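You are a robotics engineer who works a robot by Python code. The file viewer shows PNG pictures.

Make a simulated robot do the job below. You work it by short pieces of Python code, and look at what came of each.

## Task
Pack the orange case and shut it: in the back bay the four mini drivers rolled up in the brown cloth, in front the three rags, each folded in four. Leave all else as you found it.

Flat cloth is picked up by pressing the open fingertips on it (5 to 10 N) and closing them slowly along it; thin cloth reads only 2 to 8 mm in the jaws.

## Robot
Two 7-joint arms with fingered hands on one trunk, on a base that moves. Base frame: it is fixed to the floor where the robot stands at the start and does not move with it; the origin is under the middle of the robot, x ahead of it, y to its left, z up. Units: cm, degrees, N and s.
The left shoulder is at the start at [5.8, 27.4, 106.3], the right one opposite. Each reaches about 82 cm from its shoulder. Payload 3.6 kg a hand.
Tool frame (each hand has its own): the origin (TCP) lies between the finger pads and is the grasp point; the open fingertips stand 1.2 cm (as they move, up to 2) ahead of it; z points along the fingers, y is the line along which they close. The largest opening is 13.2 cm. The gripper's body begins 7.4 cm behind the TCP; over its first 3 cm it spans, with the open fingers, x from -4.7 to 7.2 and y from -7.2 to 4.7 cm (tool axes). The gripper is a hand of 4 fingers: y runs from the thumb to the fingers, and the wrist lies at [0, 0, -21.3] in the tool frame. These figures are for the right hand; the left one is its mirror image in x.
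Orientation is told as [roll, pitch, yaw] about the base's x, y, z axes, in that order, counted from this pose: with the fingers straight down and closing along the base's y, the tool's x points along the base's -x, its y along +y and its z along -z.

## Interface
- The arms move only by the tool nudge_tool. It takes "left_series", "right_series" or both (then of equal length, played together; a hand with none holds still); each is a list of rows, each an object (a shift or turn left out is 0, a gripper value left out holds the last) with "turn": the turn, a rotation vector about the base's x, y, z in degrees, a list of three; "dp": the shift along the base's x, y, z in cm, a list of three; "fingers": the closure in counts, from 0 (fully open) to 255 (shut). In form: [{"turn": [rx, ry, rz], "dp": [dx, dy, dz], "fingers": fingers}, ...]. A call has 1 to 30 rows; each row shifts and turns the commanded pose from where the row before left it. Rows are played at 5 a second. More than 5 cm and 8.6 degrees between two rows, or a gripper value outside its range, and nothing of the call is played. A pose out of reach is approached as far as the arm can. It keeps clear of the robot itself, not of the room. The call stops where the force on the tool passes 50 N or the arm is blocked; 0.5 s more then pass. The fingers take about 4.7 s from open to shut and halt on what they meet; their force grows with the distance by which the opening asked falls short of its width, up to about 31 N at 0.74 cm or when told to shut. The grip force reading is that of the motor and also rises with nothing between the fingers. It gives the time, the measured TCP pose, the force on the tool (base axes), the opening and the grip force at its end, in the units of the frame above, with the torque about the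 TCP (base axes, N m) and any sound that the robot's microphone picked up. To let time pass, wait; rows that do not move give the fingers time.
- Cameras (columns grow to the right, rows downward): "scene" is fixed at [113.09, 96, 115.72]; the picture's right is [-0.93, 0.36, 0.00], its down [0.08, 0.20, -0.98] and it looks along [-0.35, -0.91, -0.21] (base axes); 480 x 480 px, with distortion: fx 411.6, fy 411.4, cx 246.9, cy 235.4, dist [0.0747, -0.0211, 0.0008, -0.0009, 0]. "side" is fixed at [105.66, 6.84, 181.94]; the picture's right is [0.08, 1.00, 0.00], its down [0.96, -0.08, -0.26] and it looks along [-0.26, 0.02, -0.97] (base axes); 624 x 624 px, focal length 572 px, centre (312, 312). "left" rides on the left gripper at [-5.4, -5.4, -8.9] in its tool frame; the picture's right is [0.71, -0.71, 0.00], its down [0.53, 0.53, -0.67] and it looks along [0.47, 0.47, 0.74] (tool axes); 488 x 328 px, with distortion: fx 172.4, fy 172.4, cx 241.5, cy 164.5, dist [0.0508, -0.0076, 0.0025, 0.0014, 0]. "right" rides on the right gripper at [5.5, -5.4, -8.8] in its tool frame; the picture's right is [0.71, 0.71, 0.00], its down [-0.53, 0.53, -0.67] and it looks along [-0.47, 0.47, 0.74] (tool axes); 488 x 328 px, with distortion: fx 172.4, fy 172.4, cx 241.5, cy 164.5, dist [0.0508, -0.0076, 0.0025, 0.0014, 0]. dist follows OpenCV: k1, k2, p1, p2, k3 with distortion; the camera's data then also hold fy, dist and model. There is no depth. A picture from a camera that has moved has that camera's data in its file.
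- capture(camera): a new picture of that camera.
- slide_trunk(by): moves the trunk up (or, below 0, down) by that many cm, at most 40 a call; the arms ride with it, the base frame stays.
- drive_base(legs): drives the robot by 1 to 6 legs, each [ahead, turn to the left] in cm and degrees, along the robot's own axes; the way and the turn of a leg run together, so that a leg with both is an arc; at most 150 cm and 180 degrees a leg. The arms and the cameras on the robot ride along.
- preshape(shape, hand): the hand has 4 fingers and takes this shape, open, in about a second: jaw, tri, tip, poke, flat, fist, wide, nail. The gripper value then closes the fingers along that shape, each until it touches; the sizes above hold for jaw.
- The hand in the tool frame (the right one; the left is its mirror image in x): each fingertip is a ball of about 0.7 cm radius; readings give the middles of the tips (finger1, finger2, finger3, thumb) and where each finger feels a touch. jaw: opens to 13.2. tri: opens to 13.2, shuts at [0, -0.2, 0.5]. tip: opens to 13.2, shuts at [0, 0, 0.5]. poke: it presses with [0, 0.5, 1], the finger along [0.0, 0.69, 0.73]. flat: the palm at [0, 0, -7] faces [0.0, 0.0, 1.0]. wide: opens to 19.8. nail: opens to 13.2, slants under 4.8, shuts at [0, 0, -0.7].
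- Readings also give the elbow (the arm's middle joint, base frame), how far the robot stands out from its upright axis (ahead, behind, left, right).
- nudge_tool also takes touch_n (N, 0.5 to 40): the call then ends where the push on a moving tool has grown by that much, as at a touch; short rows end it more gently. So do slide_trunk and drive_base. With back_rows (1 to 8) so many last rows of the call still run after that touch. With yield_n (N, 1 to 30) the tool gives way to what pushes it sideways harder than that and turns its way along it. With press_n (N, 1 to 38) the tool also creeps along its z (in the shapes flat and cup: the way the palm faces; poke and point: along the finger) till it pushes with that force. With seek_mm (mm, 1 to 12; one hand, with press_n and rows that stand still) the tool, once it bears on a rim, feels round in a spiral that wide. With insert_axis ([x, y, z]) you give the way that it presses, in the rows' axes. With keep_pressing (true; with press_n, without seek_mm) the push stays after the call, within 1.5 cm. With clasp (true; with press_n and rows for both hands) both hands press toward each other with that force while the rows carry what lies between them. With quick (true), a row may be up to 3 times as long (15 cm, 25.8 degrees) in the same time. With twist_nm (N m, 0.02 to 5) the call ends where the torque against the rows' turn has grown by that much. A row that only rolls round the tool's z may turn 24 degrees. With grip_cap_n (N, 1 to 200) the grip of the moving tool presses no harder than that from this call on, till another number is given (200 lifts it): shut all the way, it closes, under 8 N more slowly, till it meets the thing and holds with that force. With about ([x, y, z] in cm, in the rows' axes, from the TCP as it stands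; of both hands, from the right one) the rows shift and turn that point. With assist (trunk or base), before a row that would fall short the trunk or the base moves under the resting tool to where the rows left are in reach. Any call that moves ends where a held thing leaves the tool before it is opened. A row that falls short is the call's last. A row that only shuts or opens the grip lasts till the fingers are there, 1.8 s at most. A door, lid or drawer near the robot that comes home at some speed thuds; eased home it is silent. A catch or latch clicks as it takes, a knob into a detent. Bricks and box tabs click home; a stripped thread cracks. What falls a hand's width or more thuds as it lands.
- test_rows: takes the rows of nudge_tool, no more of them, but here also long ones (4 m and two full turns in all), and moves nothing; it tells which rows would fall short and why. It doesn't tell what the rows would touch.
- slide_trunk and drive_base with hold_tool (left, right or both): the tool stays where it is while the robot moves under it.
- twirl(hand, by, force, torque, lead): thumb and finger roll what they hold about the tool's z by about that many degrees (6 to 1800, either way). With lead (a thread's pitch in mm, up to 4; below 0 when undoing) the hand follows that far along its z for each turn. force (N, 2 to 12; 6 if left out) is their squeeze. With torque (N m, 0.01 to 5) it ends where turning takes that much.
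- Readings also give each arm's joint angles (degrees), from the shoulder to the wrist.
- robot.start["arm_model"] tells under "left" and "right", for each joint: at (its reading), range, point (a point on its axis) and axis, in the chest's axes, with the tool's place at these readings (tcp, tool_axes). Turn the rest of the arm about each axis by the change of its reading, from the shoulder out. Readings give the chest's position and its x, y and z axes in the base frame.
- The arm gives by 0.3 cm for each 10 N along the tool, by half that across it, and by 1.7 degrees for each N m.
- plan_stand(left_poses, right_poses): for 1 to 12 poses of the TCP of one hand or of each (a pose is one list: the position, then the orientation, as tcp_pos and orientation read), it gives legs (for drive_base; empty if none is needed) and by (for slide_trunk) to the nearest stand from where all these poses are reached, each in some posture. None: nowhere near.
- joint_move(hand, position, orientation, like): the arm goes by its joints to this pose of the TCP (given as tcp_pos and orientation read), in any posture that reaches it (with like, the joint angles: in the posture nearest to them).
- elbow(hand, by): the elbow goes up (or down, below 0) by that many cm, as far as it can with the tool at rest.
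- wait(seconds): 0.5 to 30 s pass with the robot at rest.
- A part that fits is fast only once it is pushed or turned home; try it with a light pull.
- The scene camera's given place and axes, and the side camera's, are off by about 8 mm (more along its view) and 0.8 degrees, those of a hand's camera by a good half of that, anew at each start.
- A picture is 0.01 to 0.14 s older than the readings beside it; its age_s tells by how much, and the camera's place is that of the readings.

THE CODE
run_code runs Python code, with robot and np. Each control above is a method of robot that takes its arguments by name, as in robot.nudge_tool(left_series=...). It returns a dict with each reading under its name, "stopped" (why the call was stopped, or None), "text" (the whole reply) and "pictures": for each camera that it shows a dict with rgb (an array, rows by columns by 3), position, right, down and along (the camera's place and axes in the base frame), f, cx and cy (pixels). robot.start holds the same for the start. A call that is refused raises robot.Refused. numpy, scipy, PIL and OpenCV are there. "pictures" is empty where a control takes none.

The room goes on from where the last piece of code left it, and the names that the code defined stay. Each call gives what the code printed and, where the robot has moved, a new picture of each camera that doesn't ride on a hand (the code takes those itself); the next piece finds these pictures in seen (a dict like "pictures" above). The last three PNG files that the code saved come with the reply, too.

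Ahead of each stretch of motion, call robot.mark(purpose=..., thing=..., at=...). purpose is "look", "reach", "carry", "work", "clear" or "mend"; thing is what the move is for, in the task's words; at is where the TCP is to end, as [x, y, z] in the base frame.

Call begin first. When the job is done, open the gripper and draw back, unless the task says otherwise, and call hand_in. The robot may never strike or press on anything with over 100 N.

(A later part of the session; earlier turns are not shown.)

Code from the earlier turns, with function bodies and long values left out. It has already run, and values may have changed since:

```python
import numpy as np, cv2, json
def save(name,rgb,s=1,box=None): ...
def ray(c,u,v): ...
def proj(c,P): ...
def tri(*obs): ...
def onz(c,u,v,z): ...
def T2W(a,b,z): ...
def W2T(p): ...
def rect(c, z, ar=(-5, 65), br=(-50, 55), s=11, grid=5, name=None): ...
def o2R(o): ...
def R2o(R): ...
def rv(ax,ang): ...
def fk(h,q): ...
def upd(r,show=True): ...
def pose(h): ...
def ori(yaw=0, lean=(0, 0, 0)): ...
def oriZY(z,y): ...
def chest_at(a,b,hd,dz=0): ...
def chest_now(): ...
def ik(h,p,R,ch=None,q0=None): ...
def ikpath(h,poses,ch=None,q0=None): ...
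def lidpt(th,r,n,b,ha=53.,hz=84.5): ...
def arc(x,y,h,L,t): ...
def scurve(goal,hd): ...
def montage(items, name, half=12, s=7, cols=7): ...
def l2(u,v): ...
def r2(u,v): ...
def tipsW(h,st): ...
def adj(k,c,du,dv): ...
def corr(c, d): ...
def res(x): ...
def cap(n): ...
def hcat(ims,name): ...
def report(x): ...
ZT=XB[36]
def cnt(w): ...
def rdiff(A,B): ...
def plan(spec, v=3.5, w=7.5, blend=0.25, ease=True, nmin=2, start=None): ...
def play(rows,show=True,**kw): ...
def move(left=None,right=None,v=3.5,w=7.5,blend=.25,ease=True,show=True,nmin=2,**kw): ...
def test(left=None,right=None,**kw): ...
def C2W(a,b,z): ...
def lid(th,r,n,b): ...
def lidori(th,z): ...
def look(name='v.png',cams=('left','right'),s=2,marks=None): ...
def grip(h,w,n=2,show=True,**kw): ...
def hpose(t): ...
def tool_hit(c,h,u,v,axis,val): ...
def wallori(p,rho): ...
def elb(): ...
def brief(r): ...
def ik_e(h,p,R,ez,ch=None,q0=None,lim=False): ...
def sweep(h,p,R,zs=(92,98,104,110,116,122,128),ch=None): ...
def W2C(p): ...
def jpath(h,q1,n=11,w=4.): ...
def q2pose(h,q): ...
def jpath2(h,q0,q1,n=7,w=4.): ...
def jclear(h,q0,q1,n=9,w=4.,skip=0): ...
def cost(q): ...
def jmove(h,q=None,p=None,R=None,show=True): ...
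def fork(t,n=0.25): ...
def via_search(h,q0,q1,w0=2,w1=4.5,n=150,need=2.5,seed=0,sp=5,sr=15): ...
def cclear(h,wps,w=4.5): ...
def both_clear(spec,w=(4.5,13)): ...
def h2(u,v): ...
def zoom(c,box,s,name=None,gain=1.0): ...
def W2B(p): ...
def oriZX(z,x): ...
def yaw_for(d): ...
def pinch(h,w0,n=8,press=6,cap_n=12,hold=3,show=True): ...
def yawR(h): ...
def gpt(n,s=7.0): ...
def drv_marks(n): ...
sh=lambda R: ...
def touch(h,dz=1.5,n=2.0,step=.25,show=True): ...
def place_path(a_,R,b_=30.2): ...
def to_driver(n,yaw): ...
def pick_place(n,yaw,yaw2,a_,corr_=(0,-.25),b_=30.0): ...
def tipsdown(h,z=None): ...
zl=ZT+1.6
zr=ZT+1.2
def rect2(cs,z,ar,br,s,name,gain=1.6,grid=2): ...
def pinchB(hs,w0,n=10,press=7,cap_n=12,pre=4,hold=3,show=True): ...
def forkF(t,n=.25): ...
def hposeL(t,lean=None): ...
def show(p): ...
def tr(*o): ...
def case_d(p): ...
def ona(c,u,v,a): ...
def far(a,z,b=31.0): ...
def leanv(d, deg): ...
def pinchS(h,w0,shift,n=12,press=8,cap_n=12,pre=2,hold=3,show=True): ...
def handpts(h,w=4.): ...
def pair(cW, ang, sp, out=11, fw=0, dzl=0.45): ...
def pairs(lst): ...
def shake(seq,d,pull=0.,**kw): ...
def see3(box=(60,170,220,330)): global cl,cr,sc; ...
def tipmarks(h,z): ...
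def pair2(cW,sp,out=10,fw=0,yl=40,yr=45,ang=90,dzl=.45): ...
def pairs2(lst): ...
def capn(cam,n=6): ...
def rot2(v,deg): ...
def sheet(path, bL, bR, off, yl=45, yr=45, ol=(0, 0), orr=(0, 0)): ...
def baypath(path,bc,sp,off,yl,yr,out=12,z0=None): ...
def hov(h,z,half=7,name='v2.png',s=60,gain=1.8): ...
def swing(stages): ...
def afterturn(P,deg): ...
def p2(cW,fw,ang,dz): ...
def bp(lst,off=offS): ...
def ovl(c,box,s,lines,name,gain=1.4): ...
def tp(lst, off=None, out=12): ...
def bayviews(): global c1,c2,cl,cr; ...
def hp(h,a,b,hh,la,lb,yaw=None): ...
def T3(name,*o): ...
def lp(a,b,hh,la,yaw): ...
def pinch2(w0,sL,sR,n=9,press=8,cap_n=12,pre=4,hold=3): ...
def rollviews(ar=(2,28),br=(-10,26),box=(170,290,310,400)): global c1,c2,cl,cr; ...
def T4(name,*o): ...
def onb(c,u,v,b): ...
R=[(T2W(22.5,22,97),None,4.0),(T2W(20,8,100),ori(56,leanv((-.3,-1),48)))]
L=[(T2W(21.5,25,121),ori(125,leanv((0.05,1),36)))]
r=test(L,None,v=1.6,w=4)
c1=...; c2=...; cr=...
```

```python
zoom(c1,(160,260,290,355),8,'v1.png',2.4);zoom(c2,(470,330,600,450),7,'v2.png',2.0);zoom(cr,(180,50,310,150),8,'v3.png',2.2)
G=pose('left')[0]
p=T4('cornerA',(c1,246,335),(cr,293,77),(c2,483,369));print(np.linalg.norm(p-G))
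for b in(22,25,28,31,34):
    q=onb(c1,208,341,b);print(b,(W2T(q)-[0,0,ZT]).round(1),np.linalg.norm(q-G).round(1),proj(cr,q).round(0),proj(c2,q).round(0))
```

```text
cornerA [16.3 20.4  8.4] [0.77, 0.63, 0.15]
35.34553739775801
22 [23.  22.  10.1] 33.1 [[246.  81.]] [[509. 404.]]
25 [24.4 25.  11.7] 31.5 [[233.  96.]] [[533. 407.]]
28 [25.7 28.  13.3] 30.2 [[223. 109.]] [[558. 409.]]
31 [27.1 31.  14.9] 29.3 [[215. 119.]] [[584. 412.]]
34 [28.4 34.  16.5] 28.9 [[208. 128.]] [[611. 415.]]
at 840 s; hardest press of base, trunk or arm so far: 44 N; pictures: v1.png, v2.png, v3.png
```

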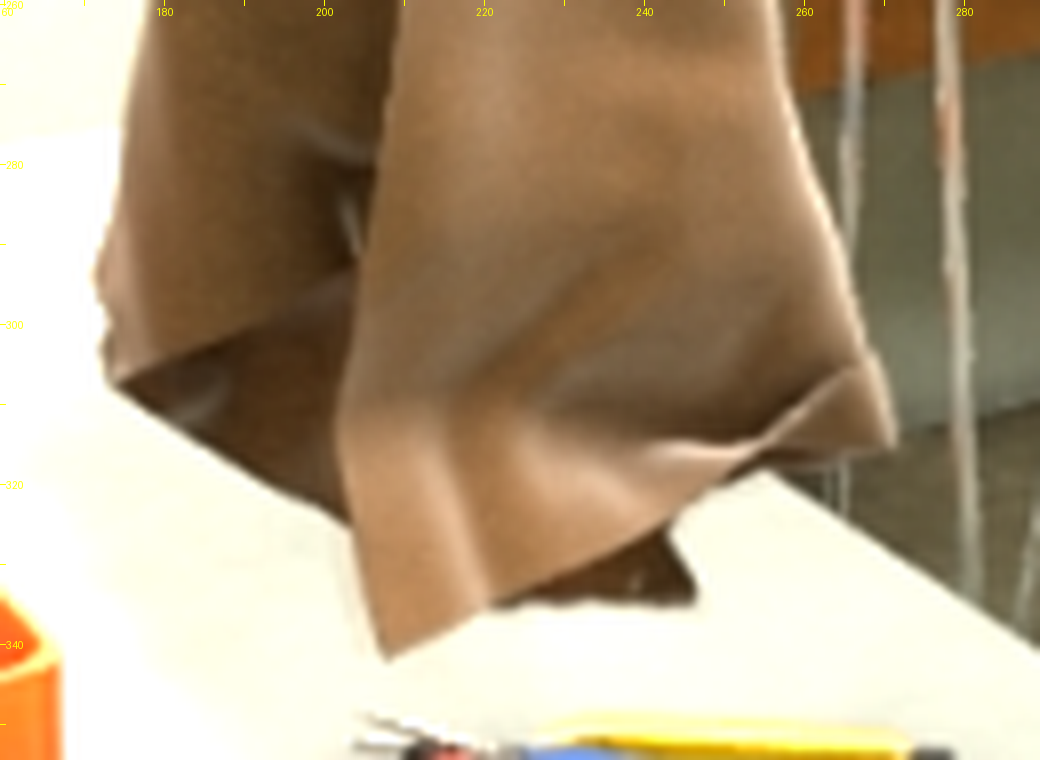

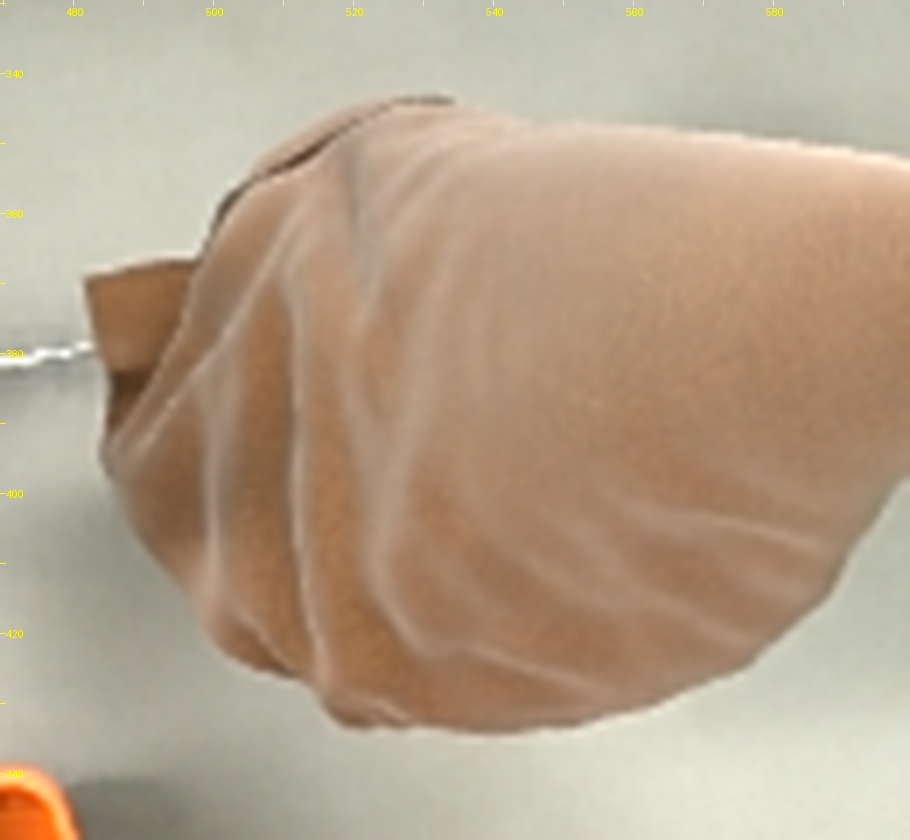

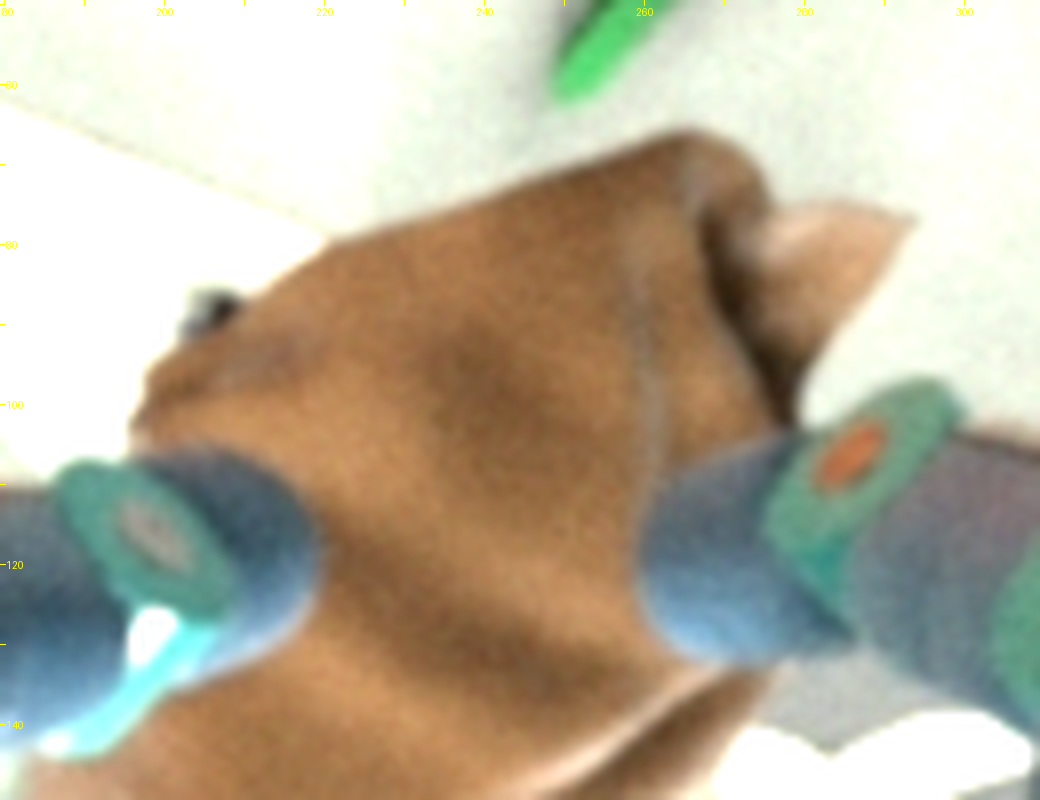

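```python
L=[(T2W(19,18,121),ori(105,leanv((0,1),34))),(T2W(14,5,121),ori(60,leanv((0,1),32)))]
R=[(T2W(17,-6,98),ori(50,leanv((-.3,-1),55)),3.4),(T2W(15,-12,92.5),ori(45-15,leanv((-.27,-1),64)),3.4)]
r=test(L,R,v=2.5,w=6);both_clear({'left':L,'right':R},(1.2,3.5))
if 'every row' in r['text']:
    robot.mark(purpose='mend',thing='brown cloth: take a second corner to spread it',at=R[-1][0].round(1).tolist())
    move(L,R,v=2.5,w=6)
    c1=capn('scene',8);c2=capn('side',6);cr=capn('right',4);cl=capn('left',4)
    zoom(c1,(130,110,330,400),4,'v1.png',1.9);zoom(cr,(80,0,400,300),3.4,'v2.png',1.9);rect2([c2],ZT+.8,(-2,32),(-20,24),22,'v3.png',2.0)
```

```text
16 rows: every row is in reach
left fingertips at the last pose, as now bent (base frame): [[92.3, 22.0, 120.6], [91.6, 21.7, 120.8], [91.8, 20.9, 121.1], [92.7, 21.3, 121.0]]
right fingertips at the last pose, as now bent (base frame): [[93.9, 4.8, 90.7], [94.0, 6.4, 94.0], [97.8, 6.1, 94.0], [97.6, 4.5, 90.6]]
min hands, caseL, caseR, tableL, tableR [21.4 32.9 11.  41.3  9.4]
t=844.1 stopped=None
 l: T[13.99, 5.04, 121.06] o[-17.1, 27.4, 65.0] F[0.4, 0.5, 1.0] open 0.87 g 11.6 q[103, 53, -50, 115, -61, 77, 68]
 r: T[14.98, -12.06, 92.45] o[55.2, -39.4, 18.0] F[-0.1, -0.1, -0.2] open 3.52 g 0.1 q[22, 70, -40, 132, 100, -31, -86]
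elbows [ 15.2  43.2 128.5] [ -8.6 -52.6 104.1]
at 848 s; hardest press of base, trunk or arm so far: 44 N; pictures: scene, side, v1.png, v2.png, v3.png
```

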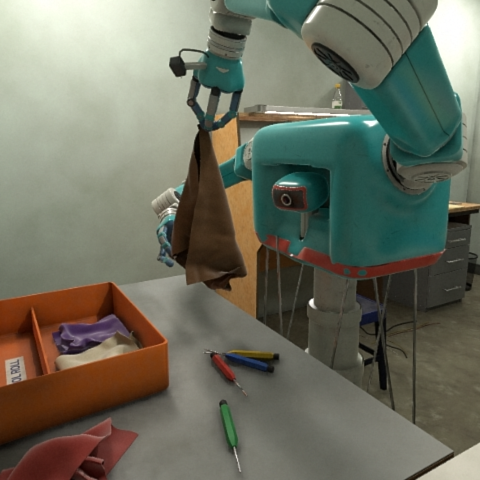

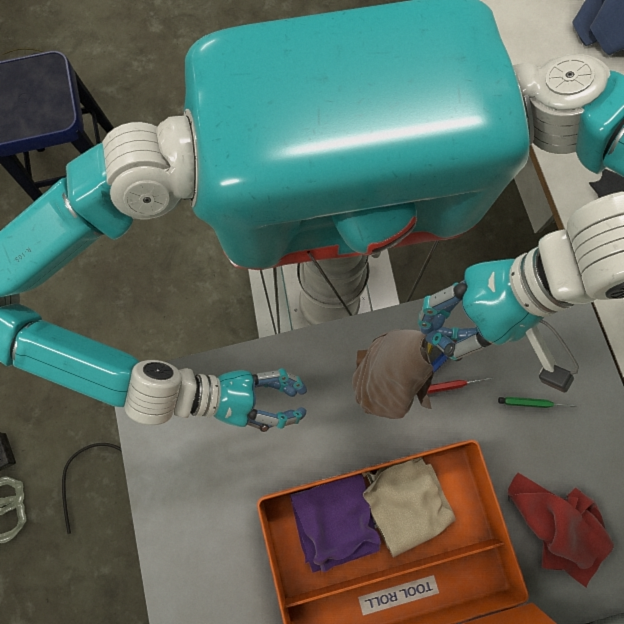

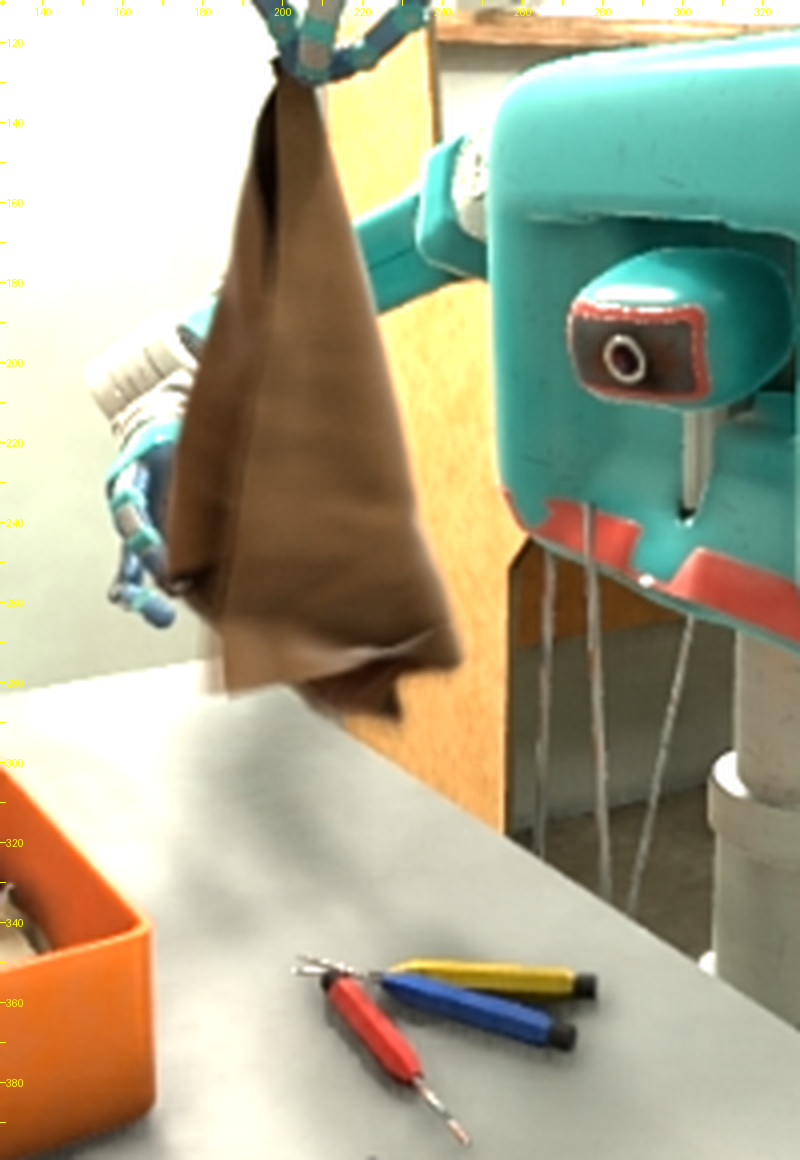

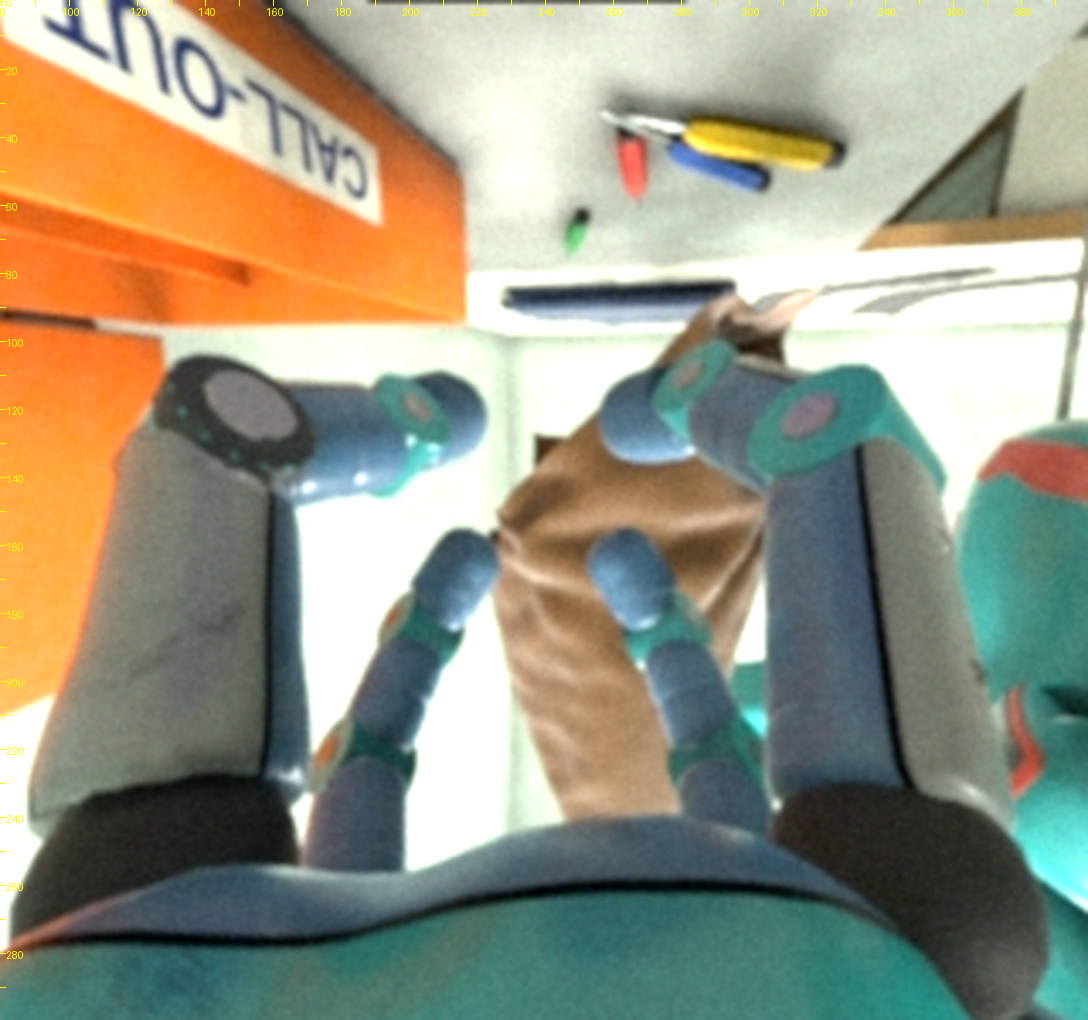

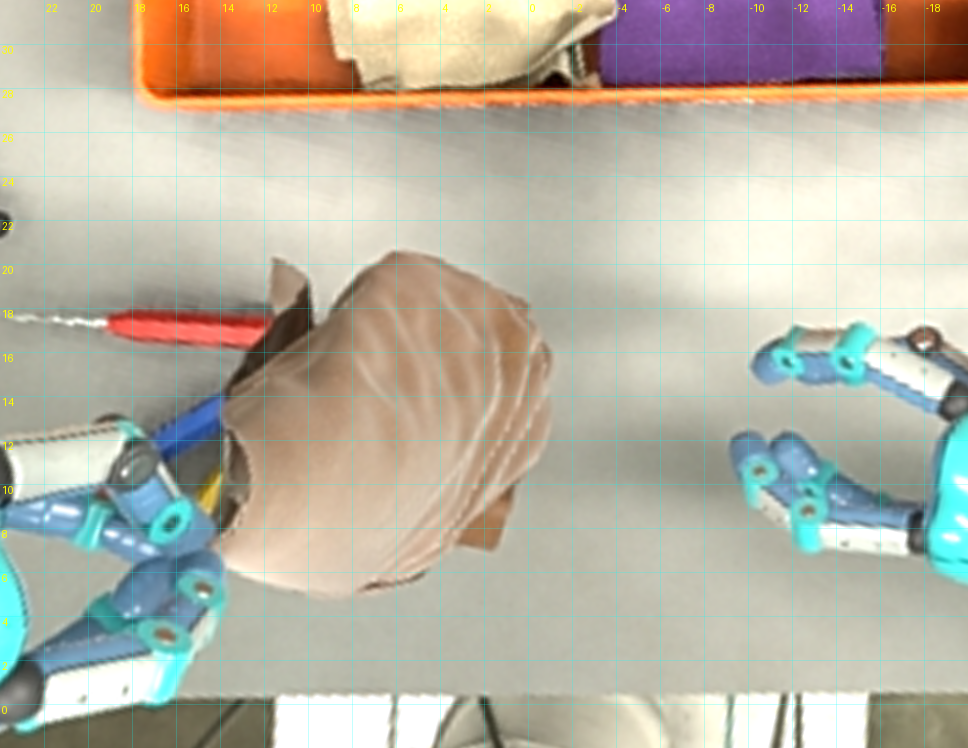

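```python
L=[(T2W(14,7,119.5),ori(-35,leanv((0,1),18)))]
r=test(L,None,v=2.5,w=6)
if 'every row' in r['text']:
    move(L,None,v=2.5,w=6);robot.wait(seconds=1.0)
    c1=capn('scene',8);c2=capn('side',6);cr=capn('right',4);cl=capn('left',4)
    zoom(c1,(130,110,330,400),4,'v1.png',1.9);zoom(cr,(80,0,400,300),3.4,'v2.png',1.9);rect2([c2],ZT+.8,(-2,32),(-20,24),22,'v3.png',2.0)
```

```text
18 rows: every row is in reach
left fingertips at the last pose, as now bent (base frame): [[92.3, 23.3, 119.4], [92.0, 23.9, 119.2], [91.1, 23.8, 119.1], [91.5, 23.0, 119.4]]
t=849.3 stopped=stopped in row 5 (left hand): the held thing left the tool; the commanded pose is now the measured one
 l: T[13.99, 5.53, 120.66] o[-22.7, 19.0, 42.1] F[0.3, 0.4, 1.2] open 0.21 g 0.0 q[101, 50, -47, 113, -61, 83, 45]
 r: T[14.99, -12.05, 92.46] o[55.1, -39.5, 18.0] F[-0.1, -0.1, -0.1] open 3.52 g 0.1 q[22, 70, -40, 132, 100, -31, -86]
  stopped in row 5 (left hand): the held thing left the tool; the commanded pose is now the measured one
elbows [ 16.2  42.2 127.3] [ -8.6 -52.5 104.1]
at 851 s; hardest press of base, trunk or arm so far: 44 N; pictures: scene, side, v1.png, v2.png, v3.png
```

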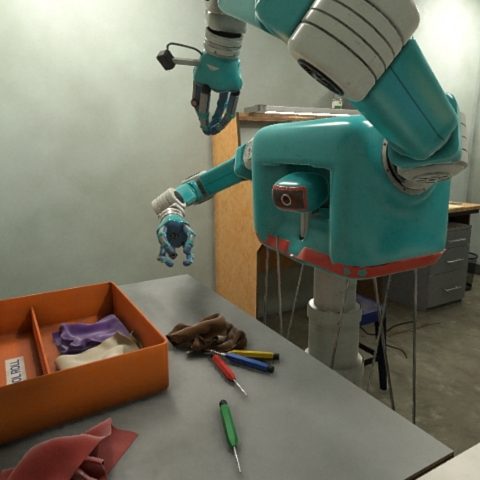

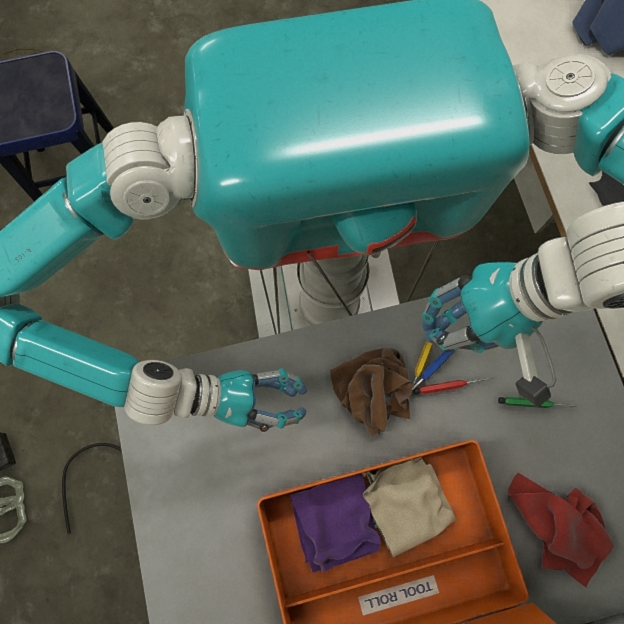

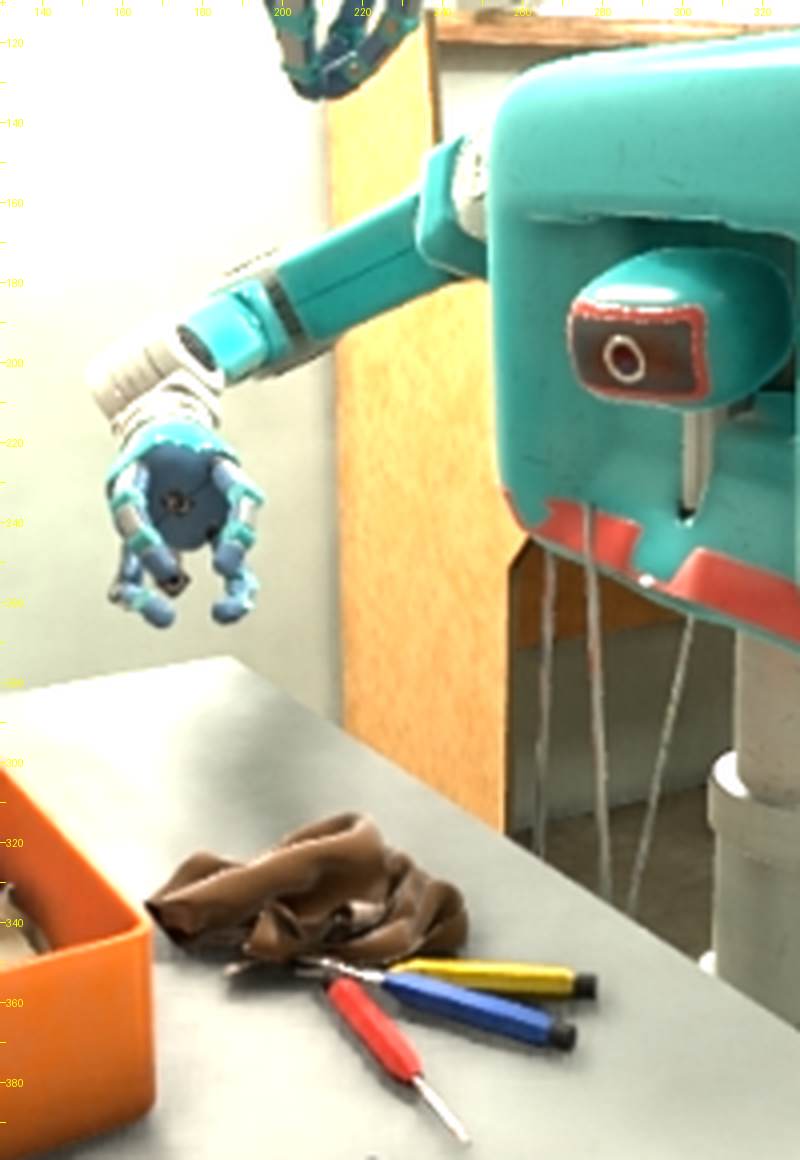

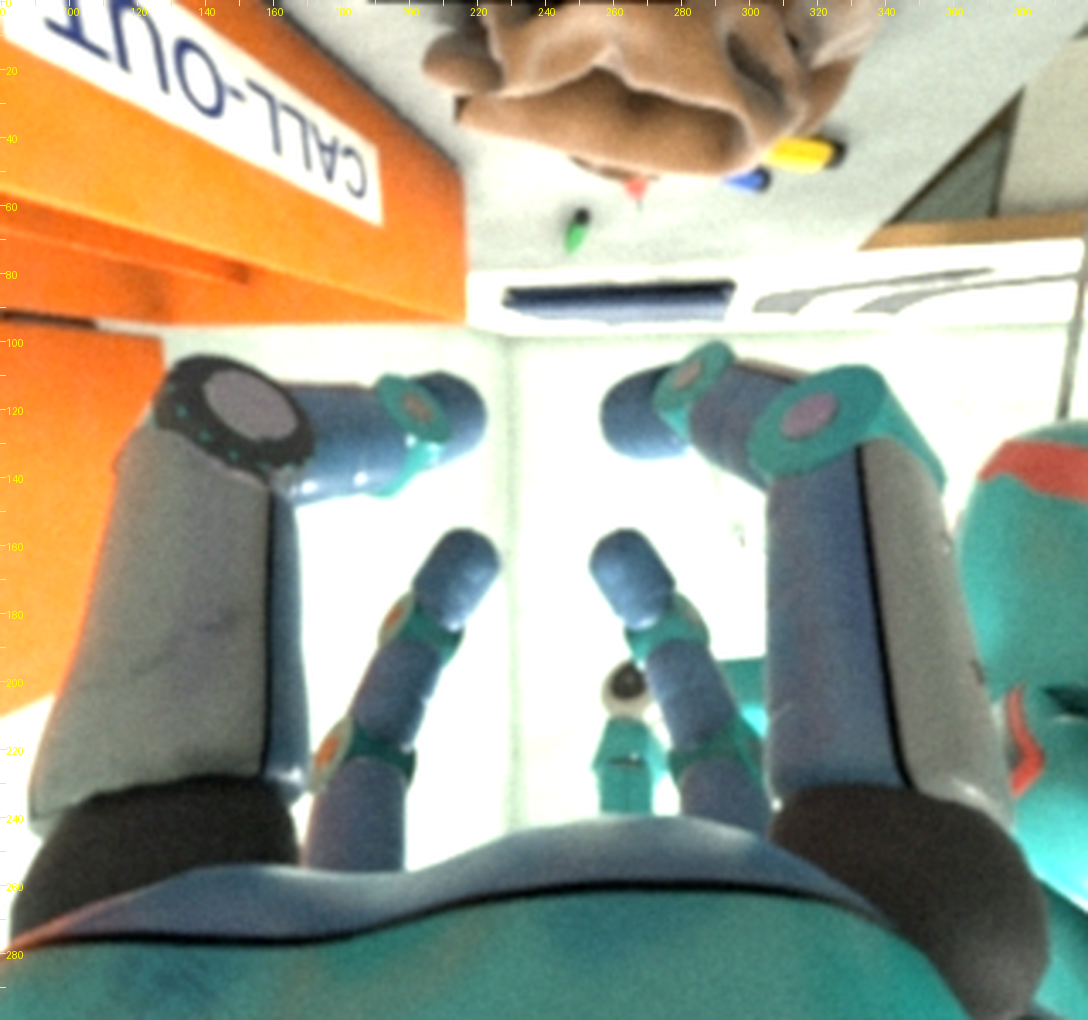

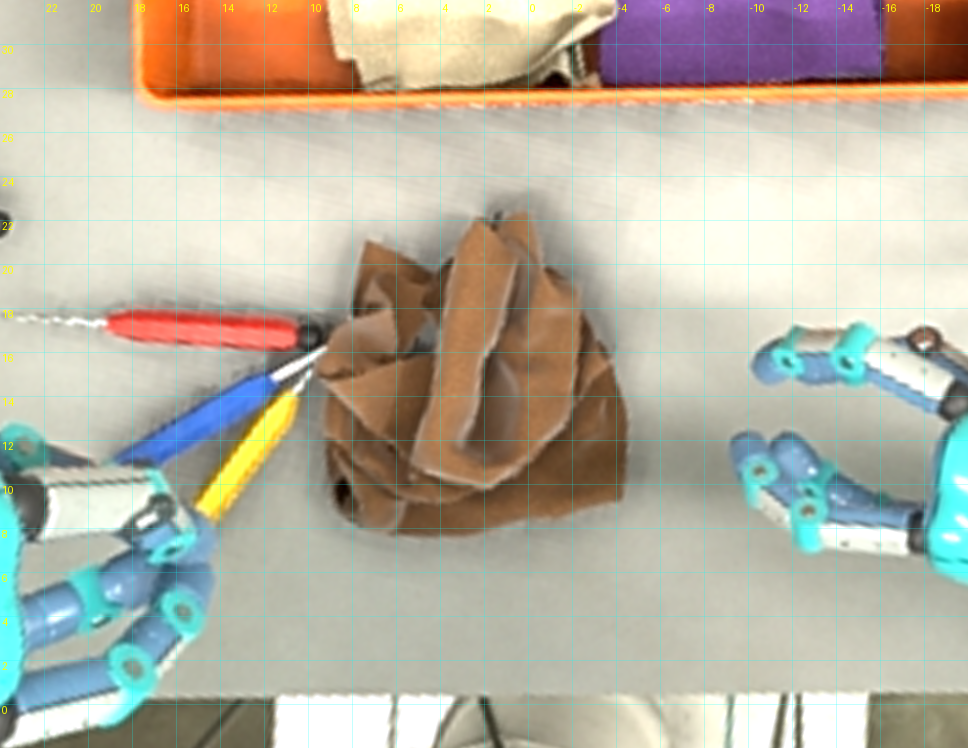

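```python
c2=capn('side',16);c1=capn('scene',16);cl=capn('left',8);cr=capn('right',8)
rect2([c2],ZT+.8,(5,26),(-8,13),48,'v1.png',2.3);zoom(c1,(155,300,260,365),10,'v2.png',2.4);zoom(cl,(100,0,380,200),4,'v3.png',2.0)
```

```text
at 851 s; hardest press of base, trunk or arm so far: 44 N; pictures: v1.png, v2.png, v3.png
```

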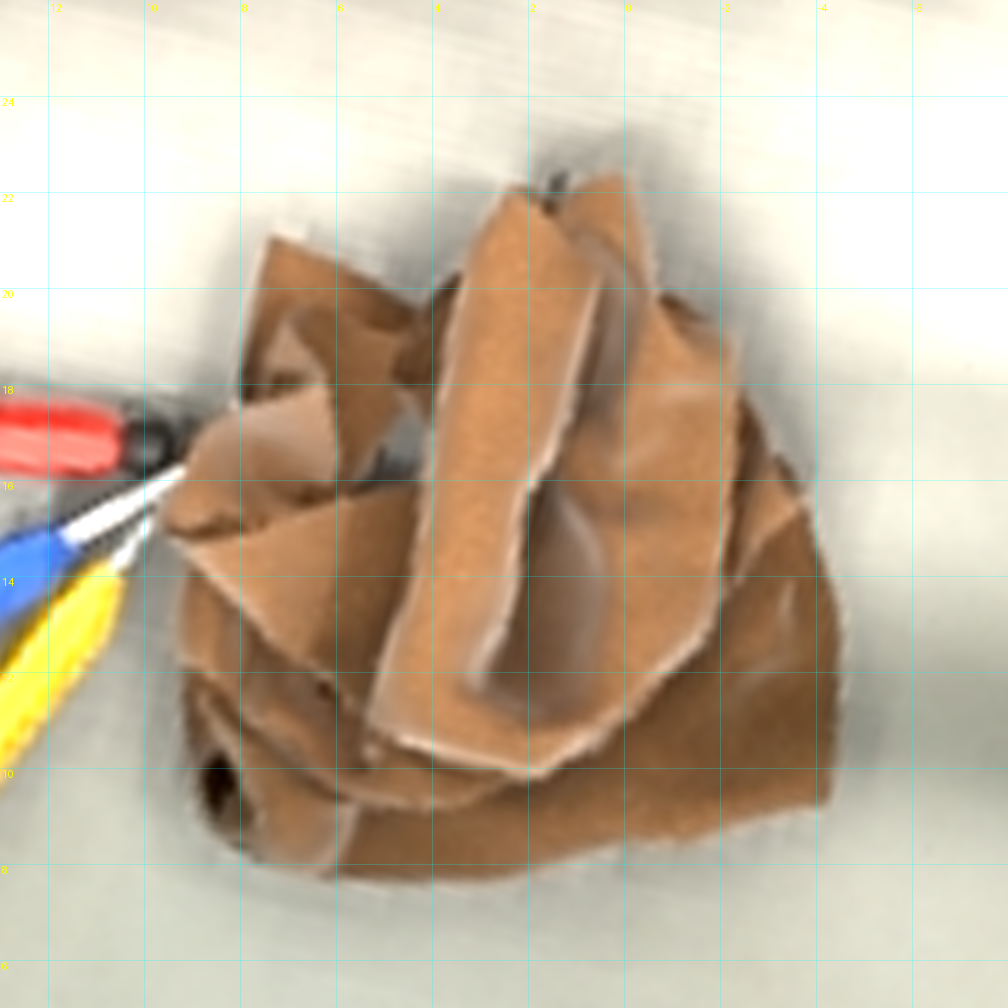

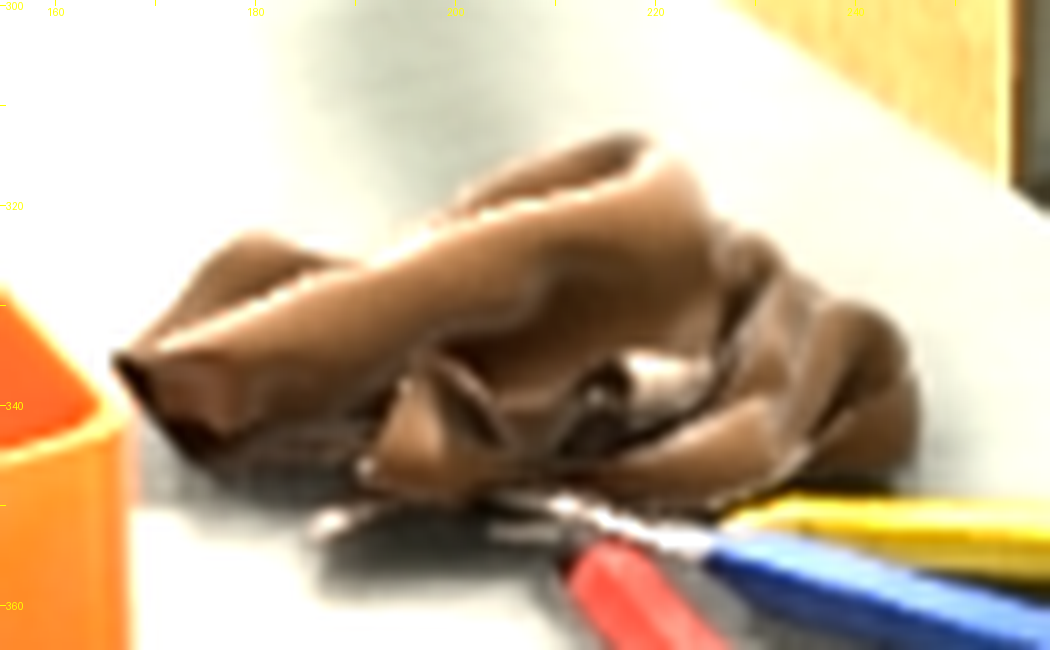

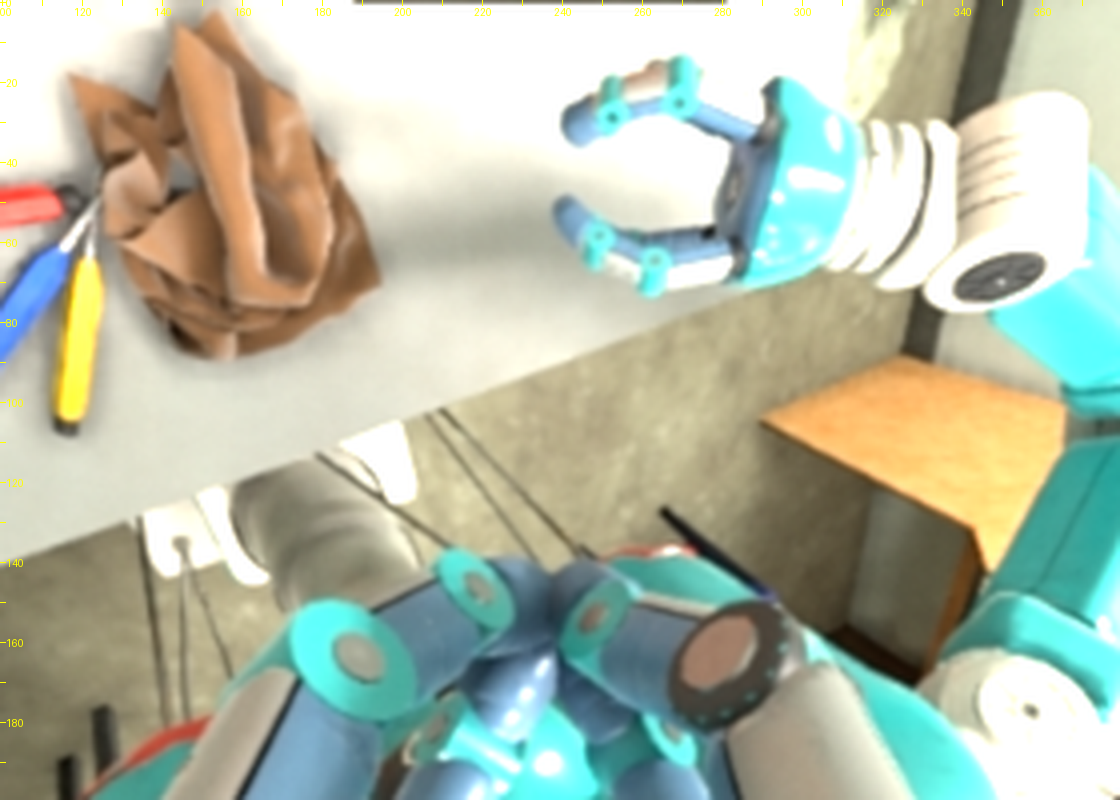

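```python
L=[(T2W(17,8,100),ori(-30,leanv((0,1),8)),2.4),(T2W(19.6,6.5,zl+5),ori(-50,leanv((0,1),5)),2.4)]
R=[(T2W(12,-8,90),ori(42,leanv((-.3,-1),28)),2.4),(T2W(10.6,-2.9,zr+4.5),ori(48,leanv((-.3,-1),6)),2.4)]
r=test(L,R);both_clear({'left':L,'right':R},(2.4,2.4))
if 'every row' in r['text']:
    robot.mark(purpose='mend',thing='brown cloth: take two corners to spread it',at=L[-1][0].round(1).tolist())
    move(L,R)
    cl=hov('left',ZT+.6+.6,6,'v1.png',70,2.0);cr=hov('right',ZT+.3,6,'v2.png',70,2.0)
```

```text
16 rows: every row is in reach
left fingertips at the last pose, as now bent (base frame): [[97.8, 23.5, 84.0], [97.7, 24.4, 83.9], [96.7, 24.5, 83.9], [96.8, 23.4, 84.0]]
right fingertips at the last pose, as now bent (base frame): [[88.6, 11.4, 82.9], [88.0, 14.6, 83.2], [91.2, 15.3, 83.3], [91.9, 12.1, 83.0]]
min hands, caseL, caseR, tableL, tableR [ 2.8  3.7 11.2  5.3  4.3]
t=854.4 stopped=None
 l: T[19.49, 6.53, 84.46] o[-3.1, -3.8, -40.9] F[0.5, 0.7, 0.4] open 2.42 g 0.1 q[74, 32, -77, 108, -105, 81, -46]
 r: T[10.54, -2.91, 83.61] o[2.8, -5.3, 57.1] F[-0.2, 0.3, -0.3] open 2.44 g 0.1 q[62, 30, -73, 125, 64, -91, -39]
elbows [ 18.6  37.1 108.8] [ 11.7 -33.9 102.9]
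at 854 s; hardest press of base, trunk or arm so far: 44 N; pictures: scene, side, v1.png, v2.png
```

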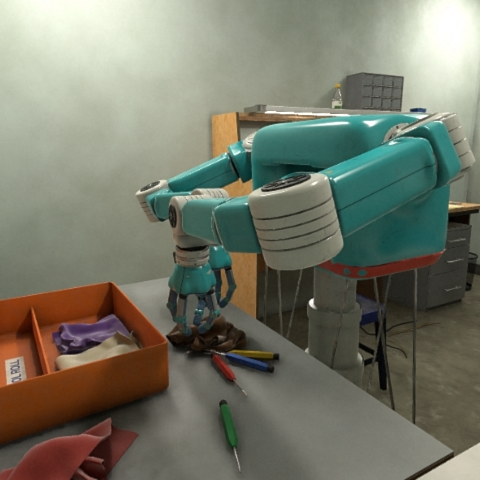

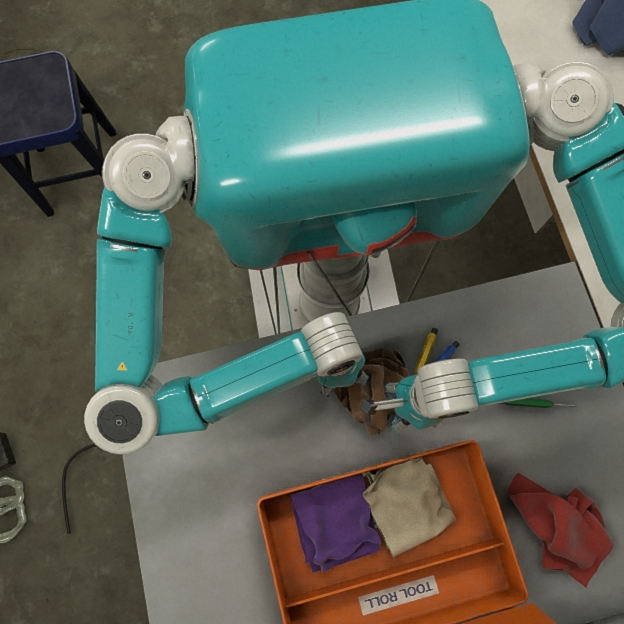

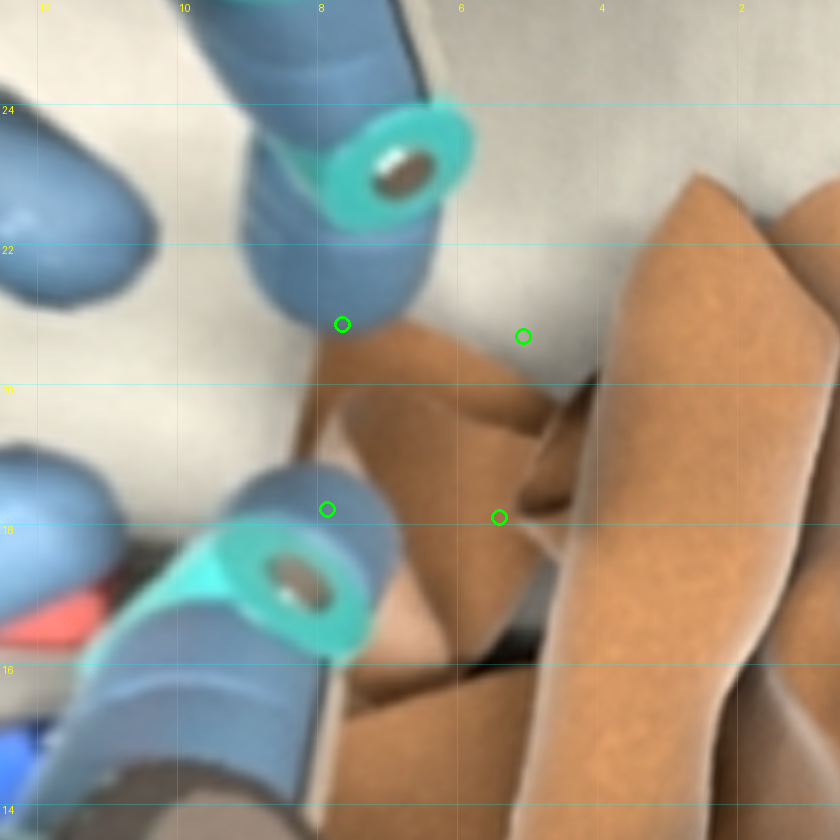

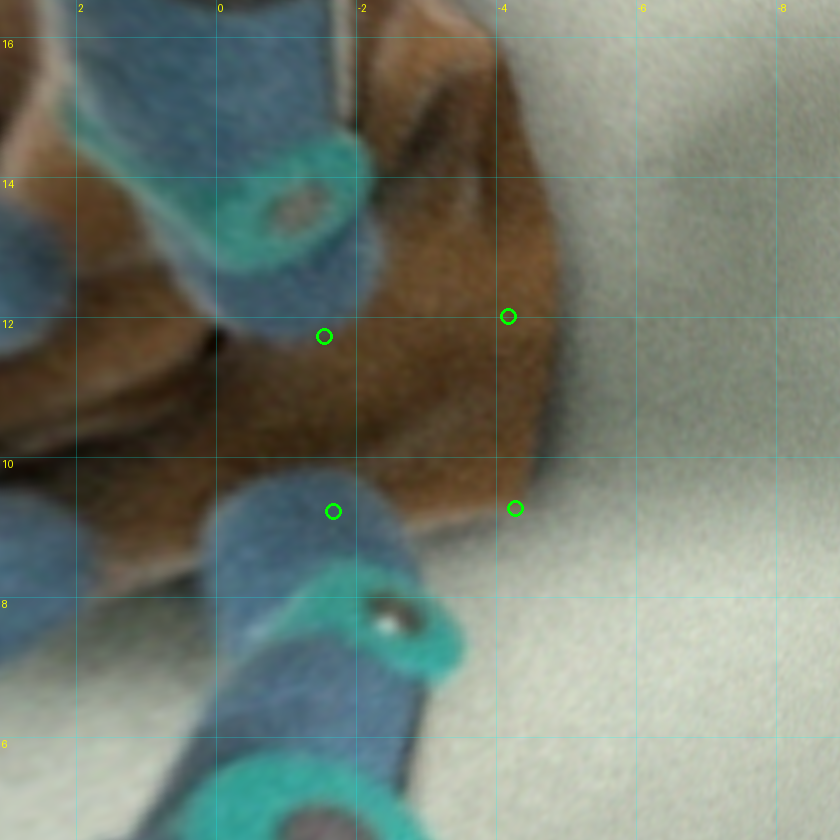

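```python
cr=capn('right',12)
zoom(cr,(150,20,330,170),6,'v1.png',3.0)
print(proj(cr,T2W(9.3,-4.4,ZT+.3)))
```

```text
[[259.57525264  95.01658806]]
at 854 s; hardest press of base, trunk or arm so far: 44 N; pictures: v1.png
```

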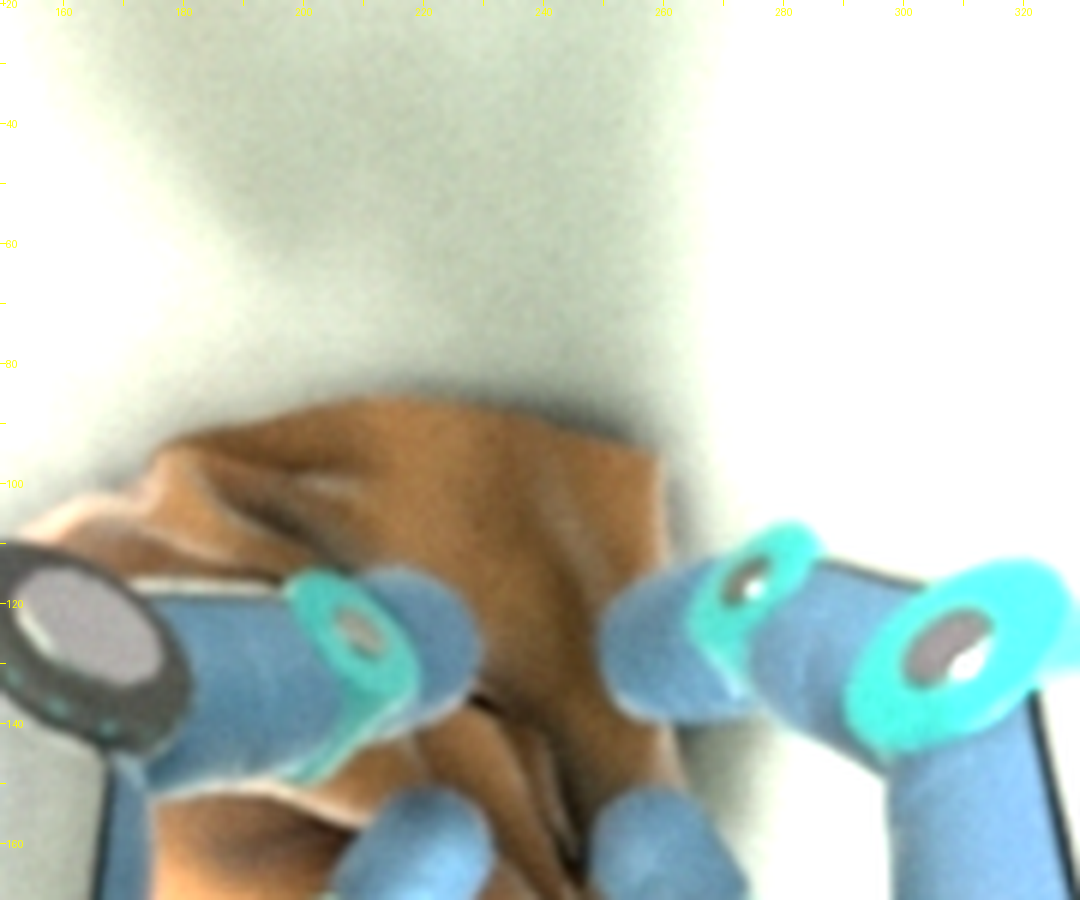

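```python
L=[(T2W(19.75,6.55,zl+.9),ori(-50,leanv((0,1),4)))];R=[(T2W(10.7,-3.0,zr+1.3),ori(48,leanv((-.3,-1),4)))]
move(L,R,v=2)
touch('left',1.5);touch('right',2.0)
pinch2(2.4,(-.2,-.1),(.15,.15),n=9,cap_n=13)
hov('left',ZT+1.2,6,'v1.png',70,2.0);hov('right',ZT+.6,6,'v2.png',70,2.0);
```

```text
t=855.7 stopped=None
 l: T[19.76, 6.54, 80.37] o[-2.9, -3.1, -40.8] F[0.4, 0.7, 1.0] open 2.42 g 0.1 q[71, 30, -80, 104, -108, 78, -48]
 r: T[10.7, -2.92, 80.31] o[1.6, -3.9, 57.2] F[0.1, 0.4, -0.1] open 2.44 g 0.1 q[60, 29, -77, 121, 60, -89, -41]
elbows [ 18.1  36.6 106.7] [ 11.3 -33.3 101.5]
t=857.3 stopped=stopped in row 5 (left hand): the force on the tool changed by as much as was asked; the commanded pose now lies on the row's line, as far along as the tool got
 l: T[19.79, 6.61, 79.68] o[-2.8, -3.1, -40.8] F[0.3, 0.8, 3.2] open 2.39 g 0.1 q[70, 29, -81, 103, -109, 77, -48]
 r: T[10.73, -3.0, 80.34] o[1.6, -4.0, 57.2] F[0.1, 0.5, -0.2] open 2.44 g 0.1 q[60, 29, -77, 121, 60, -89, -41]
  stopped in row 5 (left hand): the force on the tool changed by as much as was asked; the commanded pose now lies on the row's line, as far along as the tool got
elbows [ 18.   36.6 106.3] [ 11.3 -33.4 101.6]
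t=859.5 stopped=stopped in row 7 (right hand): the force on the tool changed by as much as was asked; the commanded pose now lies on the row's line, as far along as the tool got
 l: T[19.82, 6.52, 79.68] o[-2.8, -3.1, -40.8] F[0.7, 0.8, 2.3] open 2.42 g 0.0 q[70, 29, -81, 103, -109, 77, -48]
 r: T[10.7, -2.98, 79.12] o[1.6, -3.9, 57.2] F[0.0, 0.6, 0.9] open 2.44 g 0.0 q[59, 29, -78, 120, 59, -88, -42]
  stopped in row 7 (right hand): the force on the tool changed by as much as was asked; the commanded pose now lies on the row's line, as far along as the tool got
elbows [ 18.   36.5 106.3] [ 11.  -33.3 101. ]
t=864.5 stopped=None
 l: T[19.66, 6.29, 79.26] o[-2.8, -3.3, -40.8] F[1.2, 1.4, 8.2] open 1.52 g 12.7 q[70, 29, -81, 103, -110, 77, -48]
 r: T[10.9, -2.81, 78.72] o[1.6, -4.2, 57.3] F[0.1, 0.4, 8.6] open 1.08 g 13.0 q[59, 29, -78, 119, 58, -87, -42]
  left_mean force: [1.31, 1.6, 7.91]
  right_mean force: [0.17, 0.42, 8.25]
elbows [ 18.   36.3 106. ] [ 10.9 -33.3 100.8]
at 865 s; hardest press of base, trunk or arm so far: 44 N; pictures: scene, side, v1.png, v2.png
```

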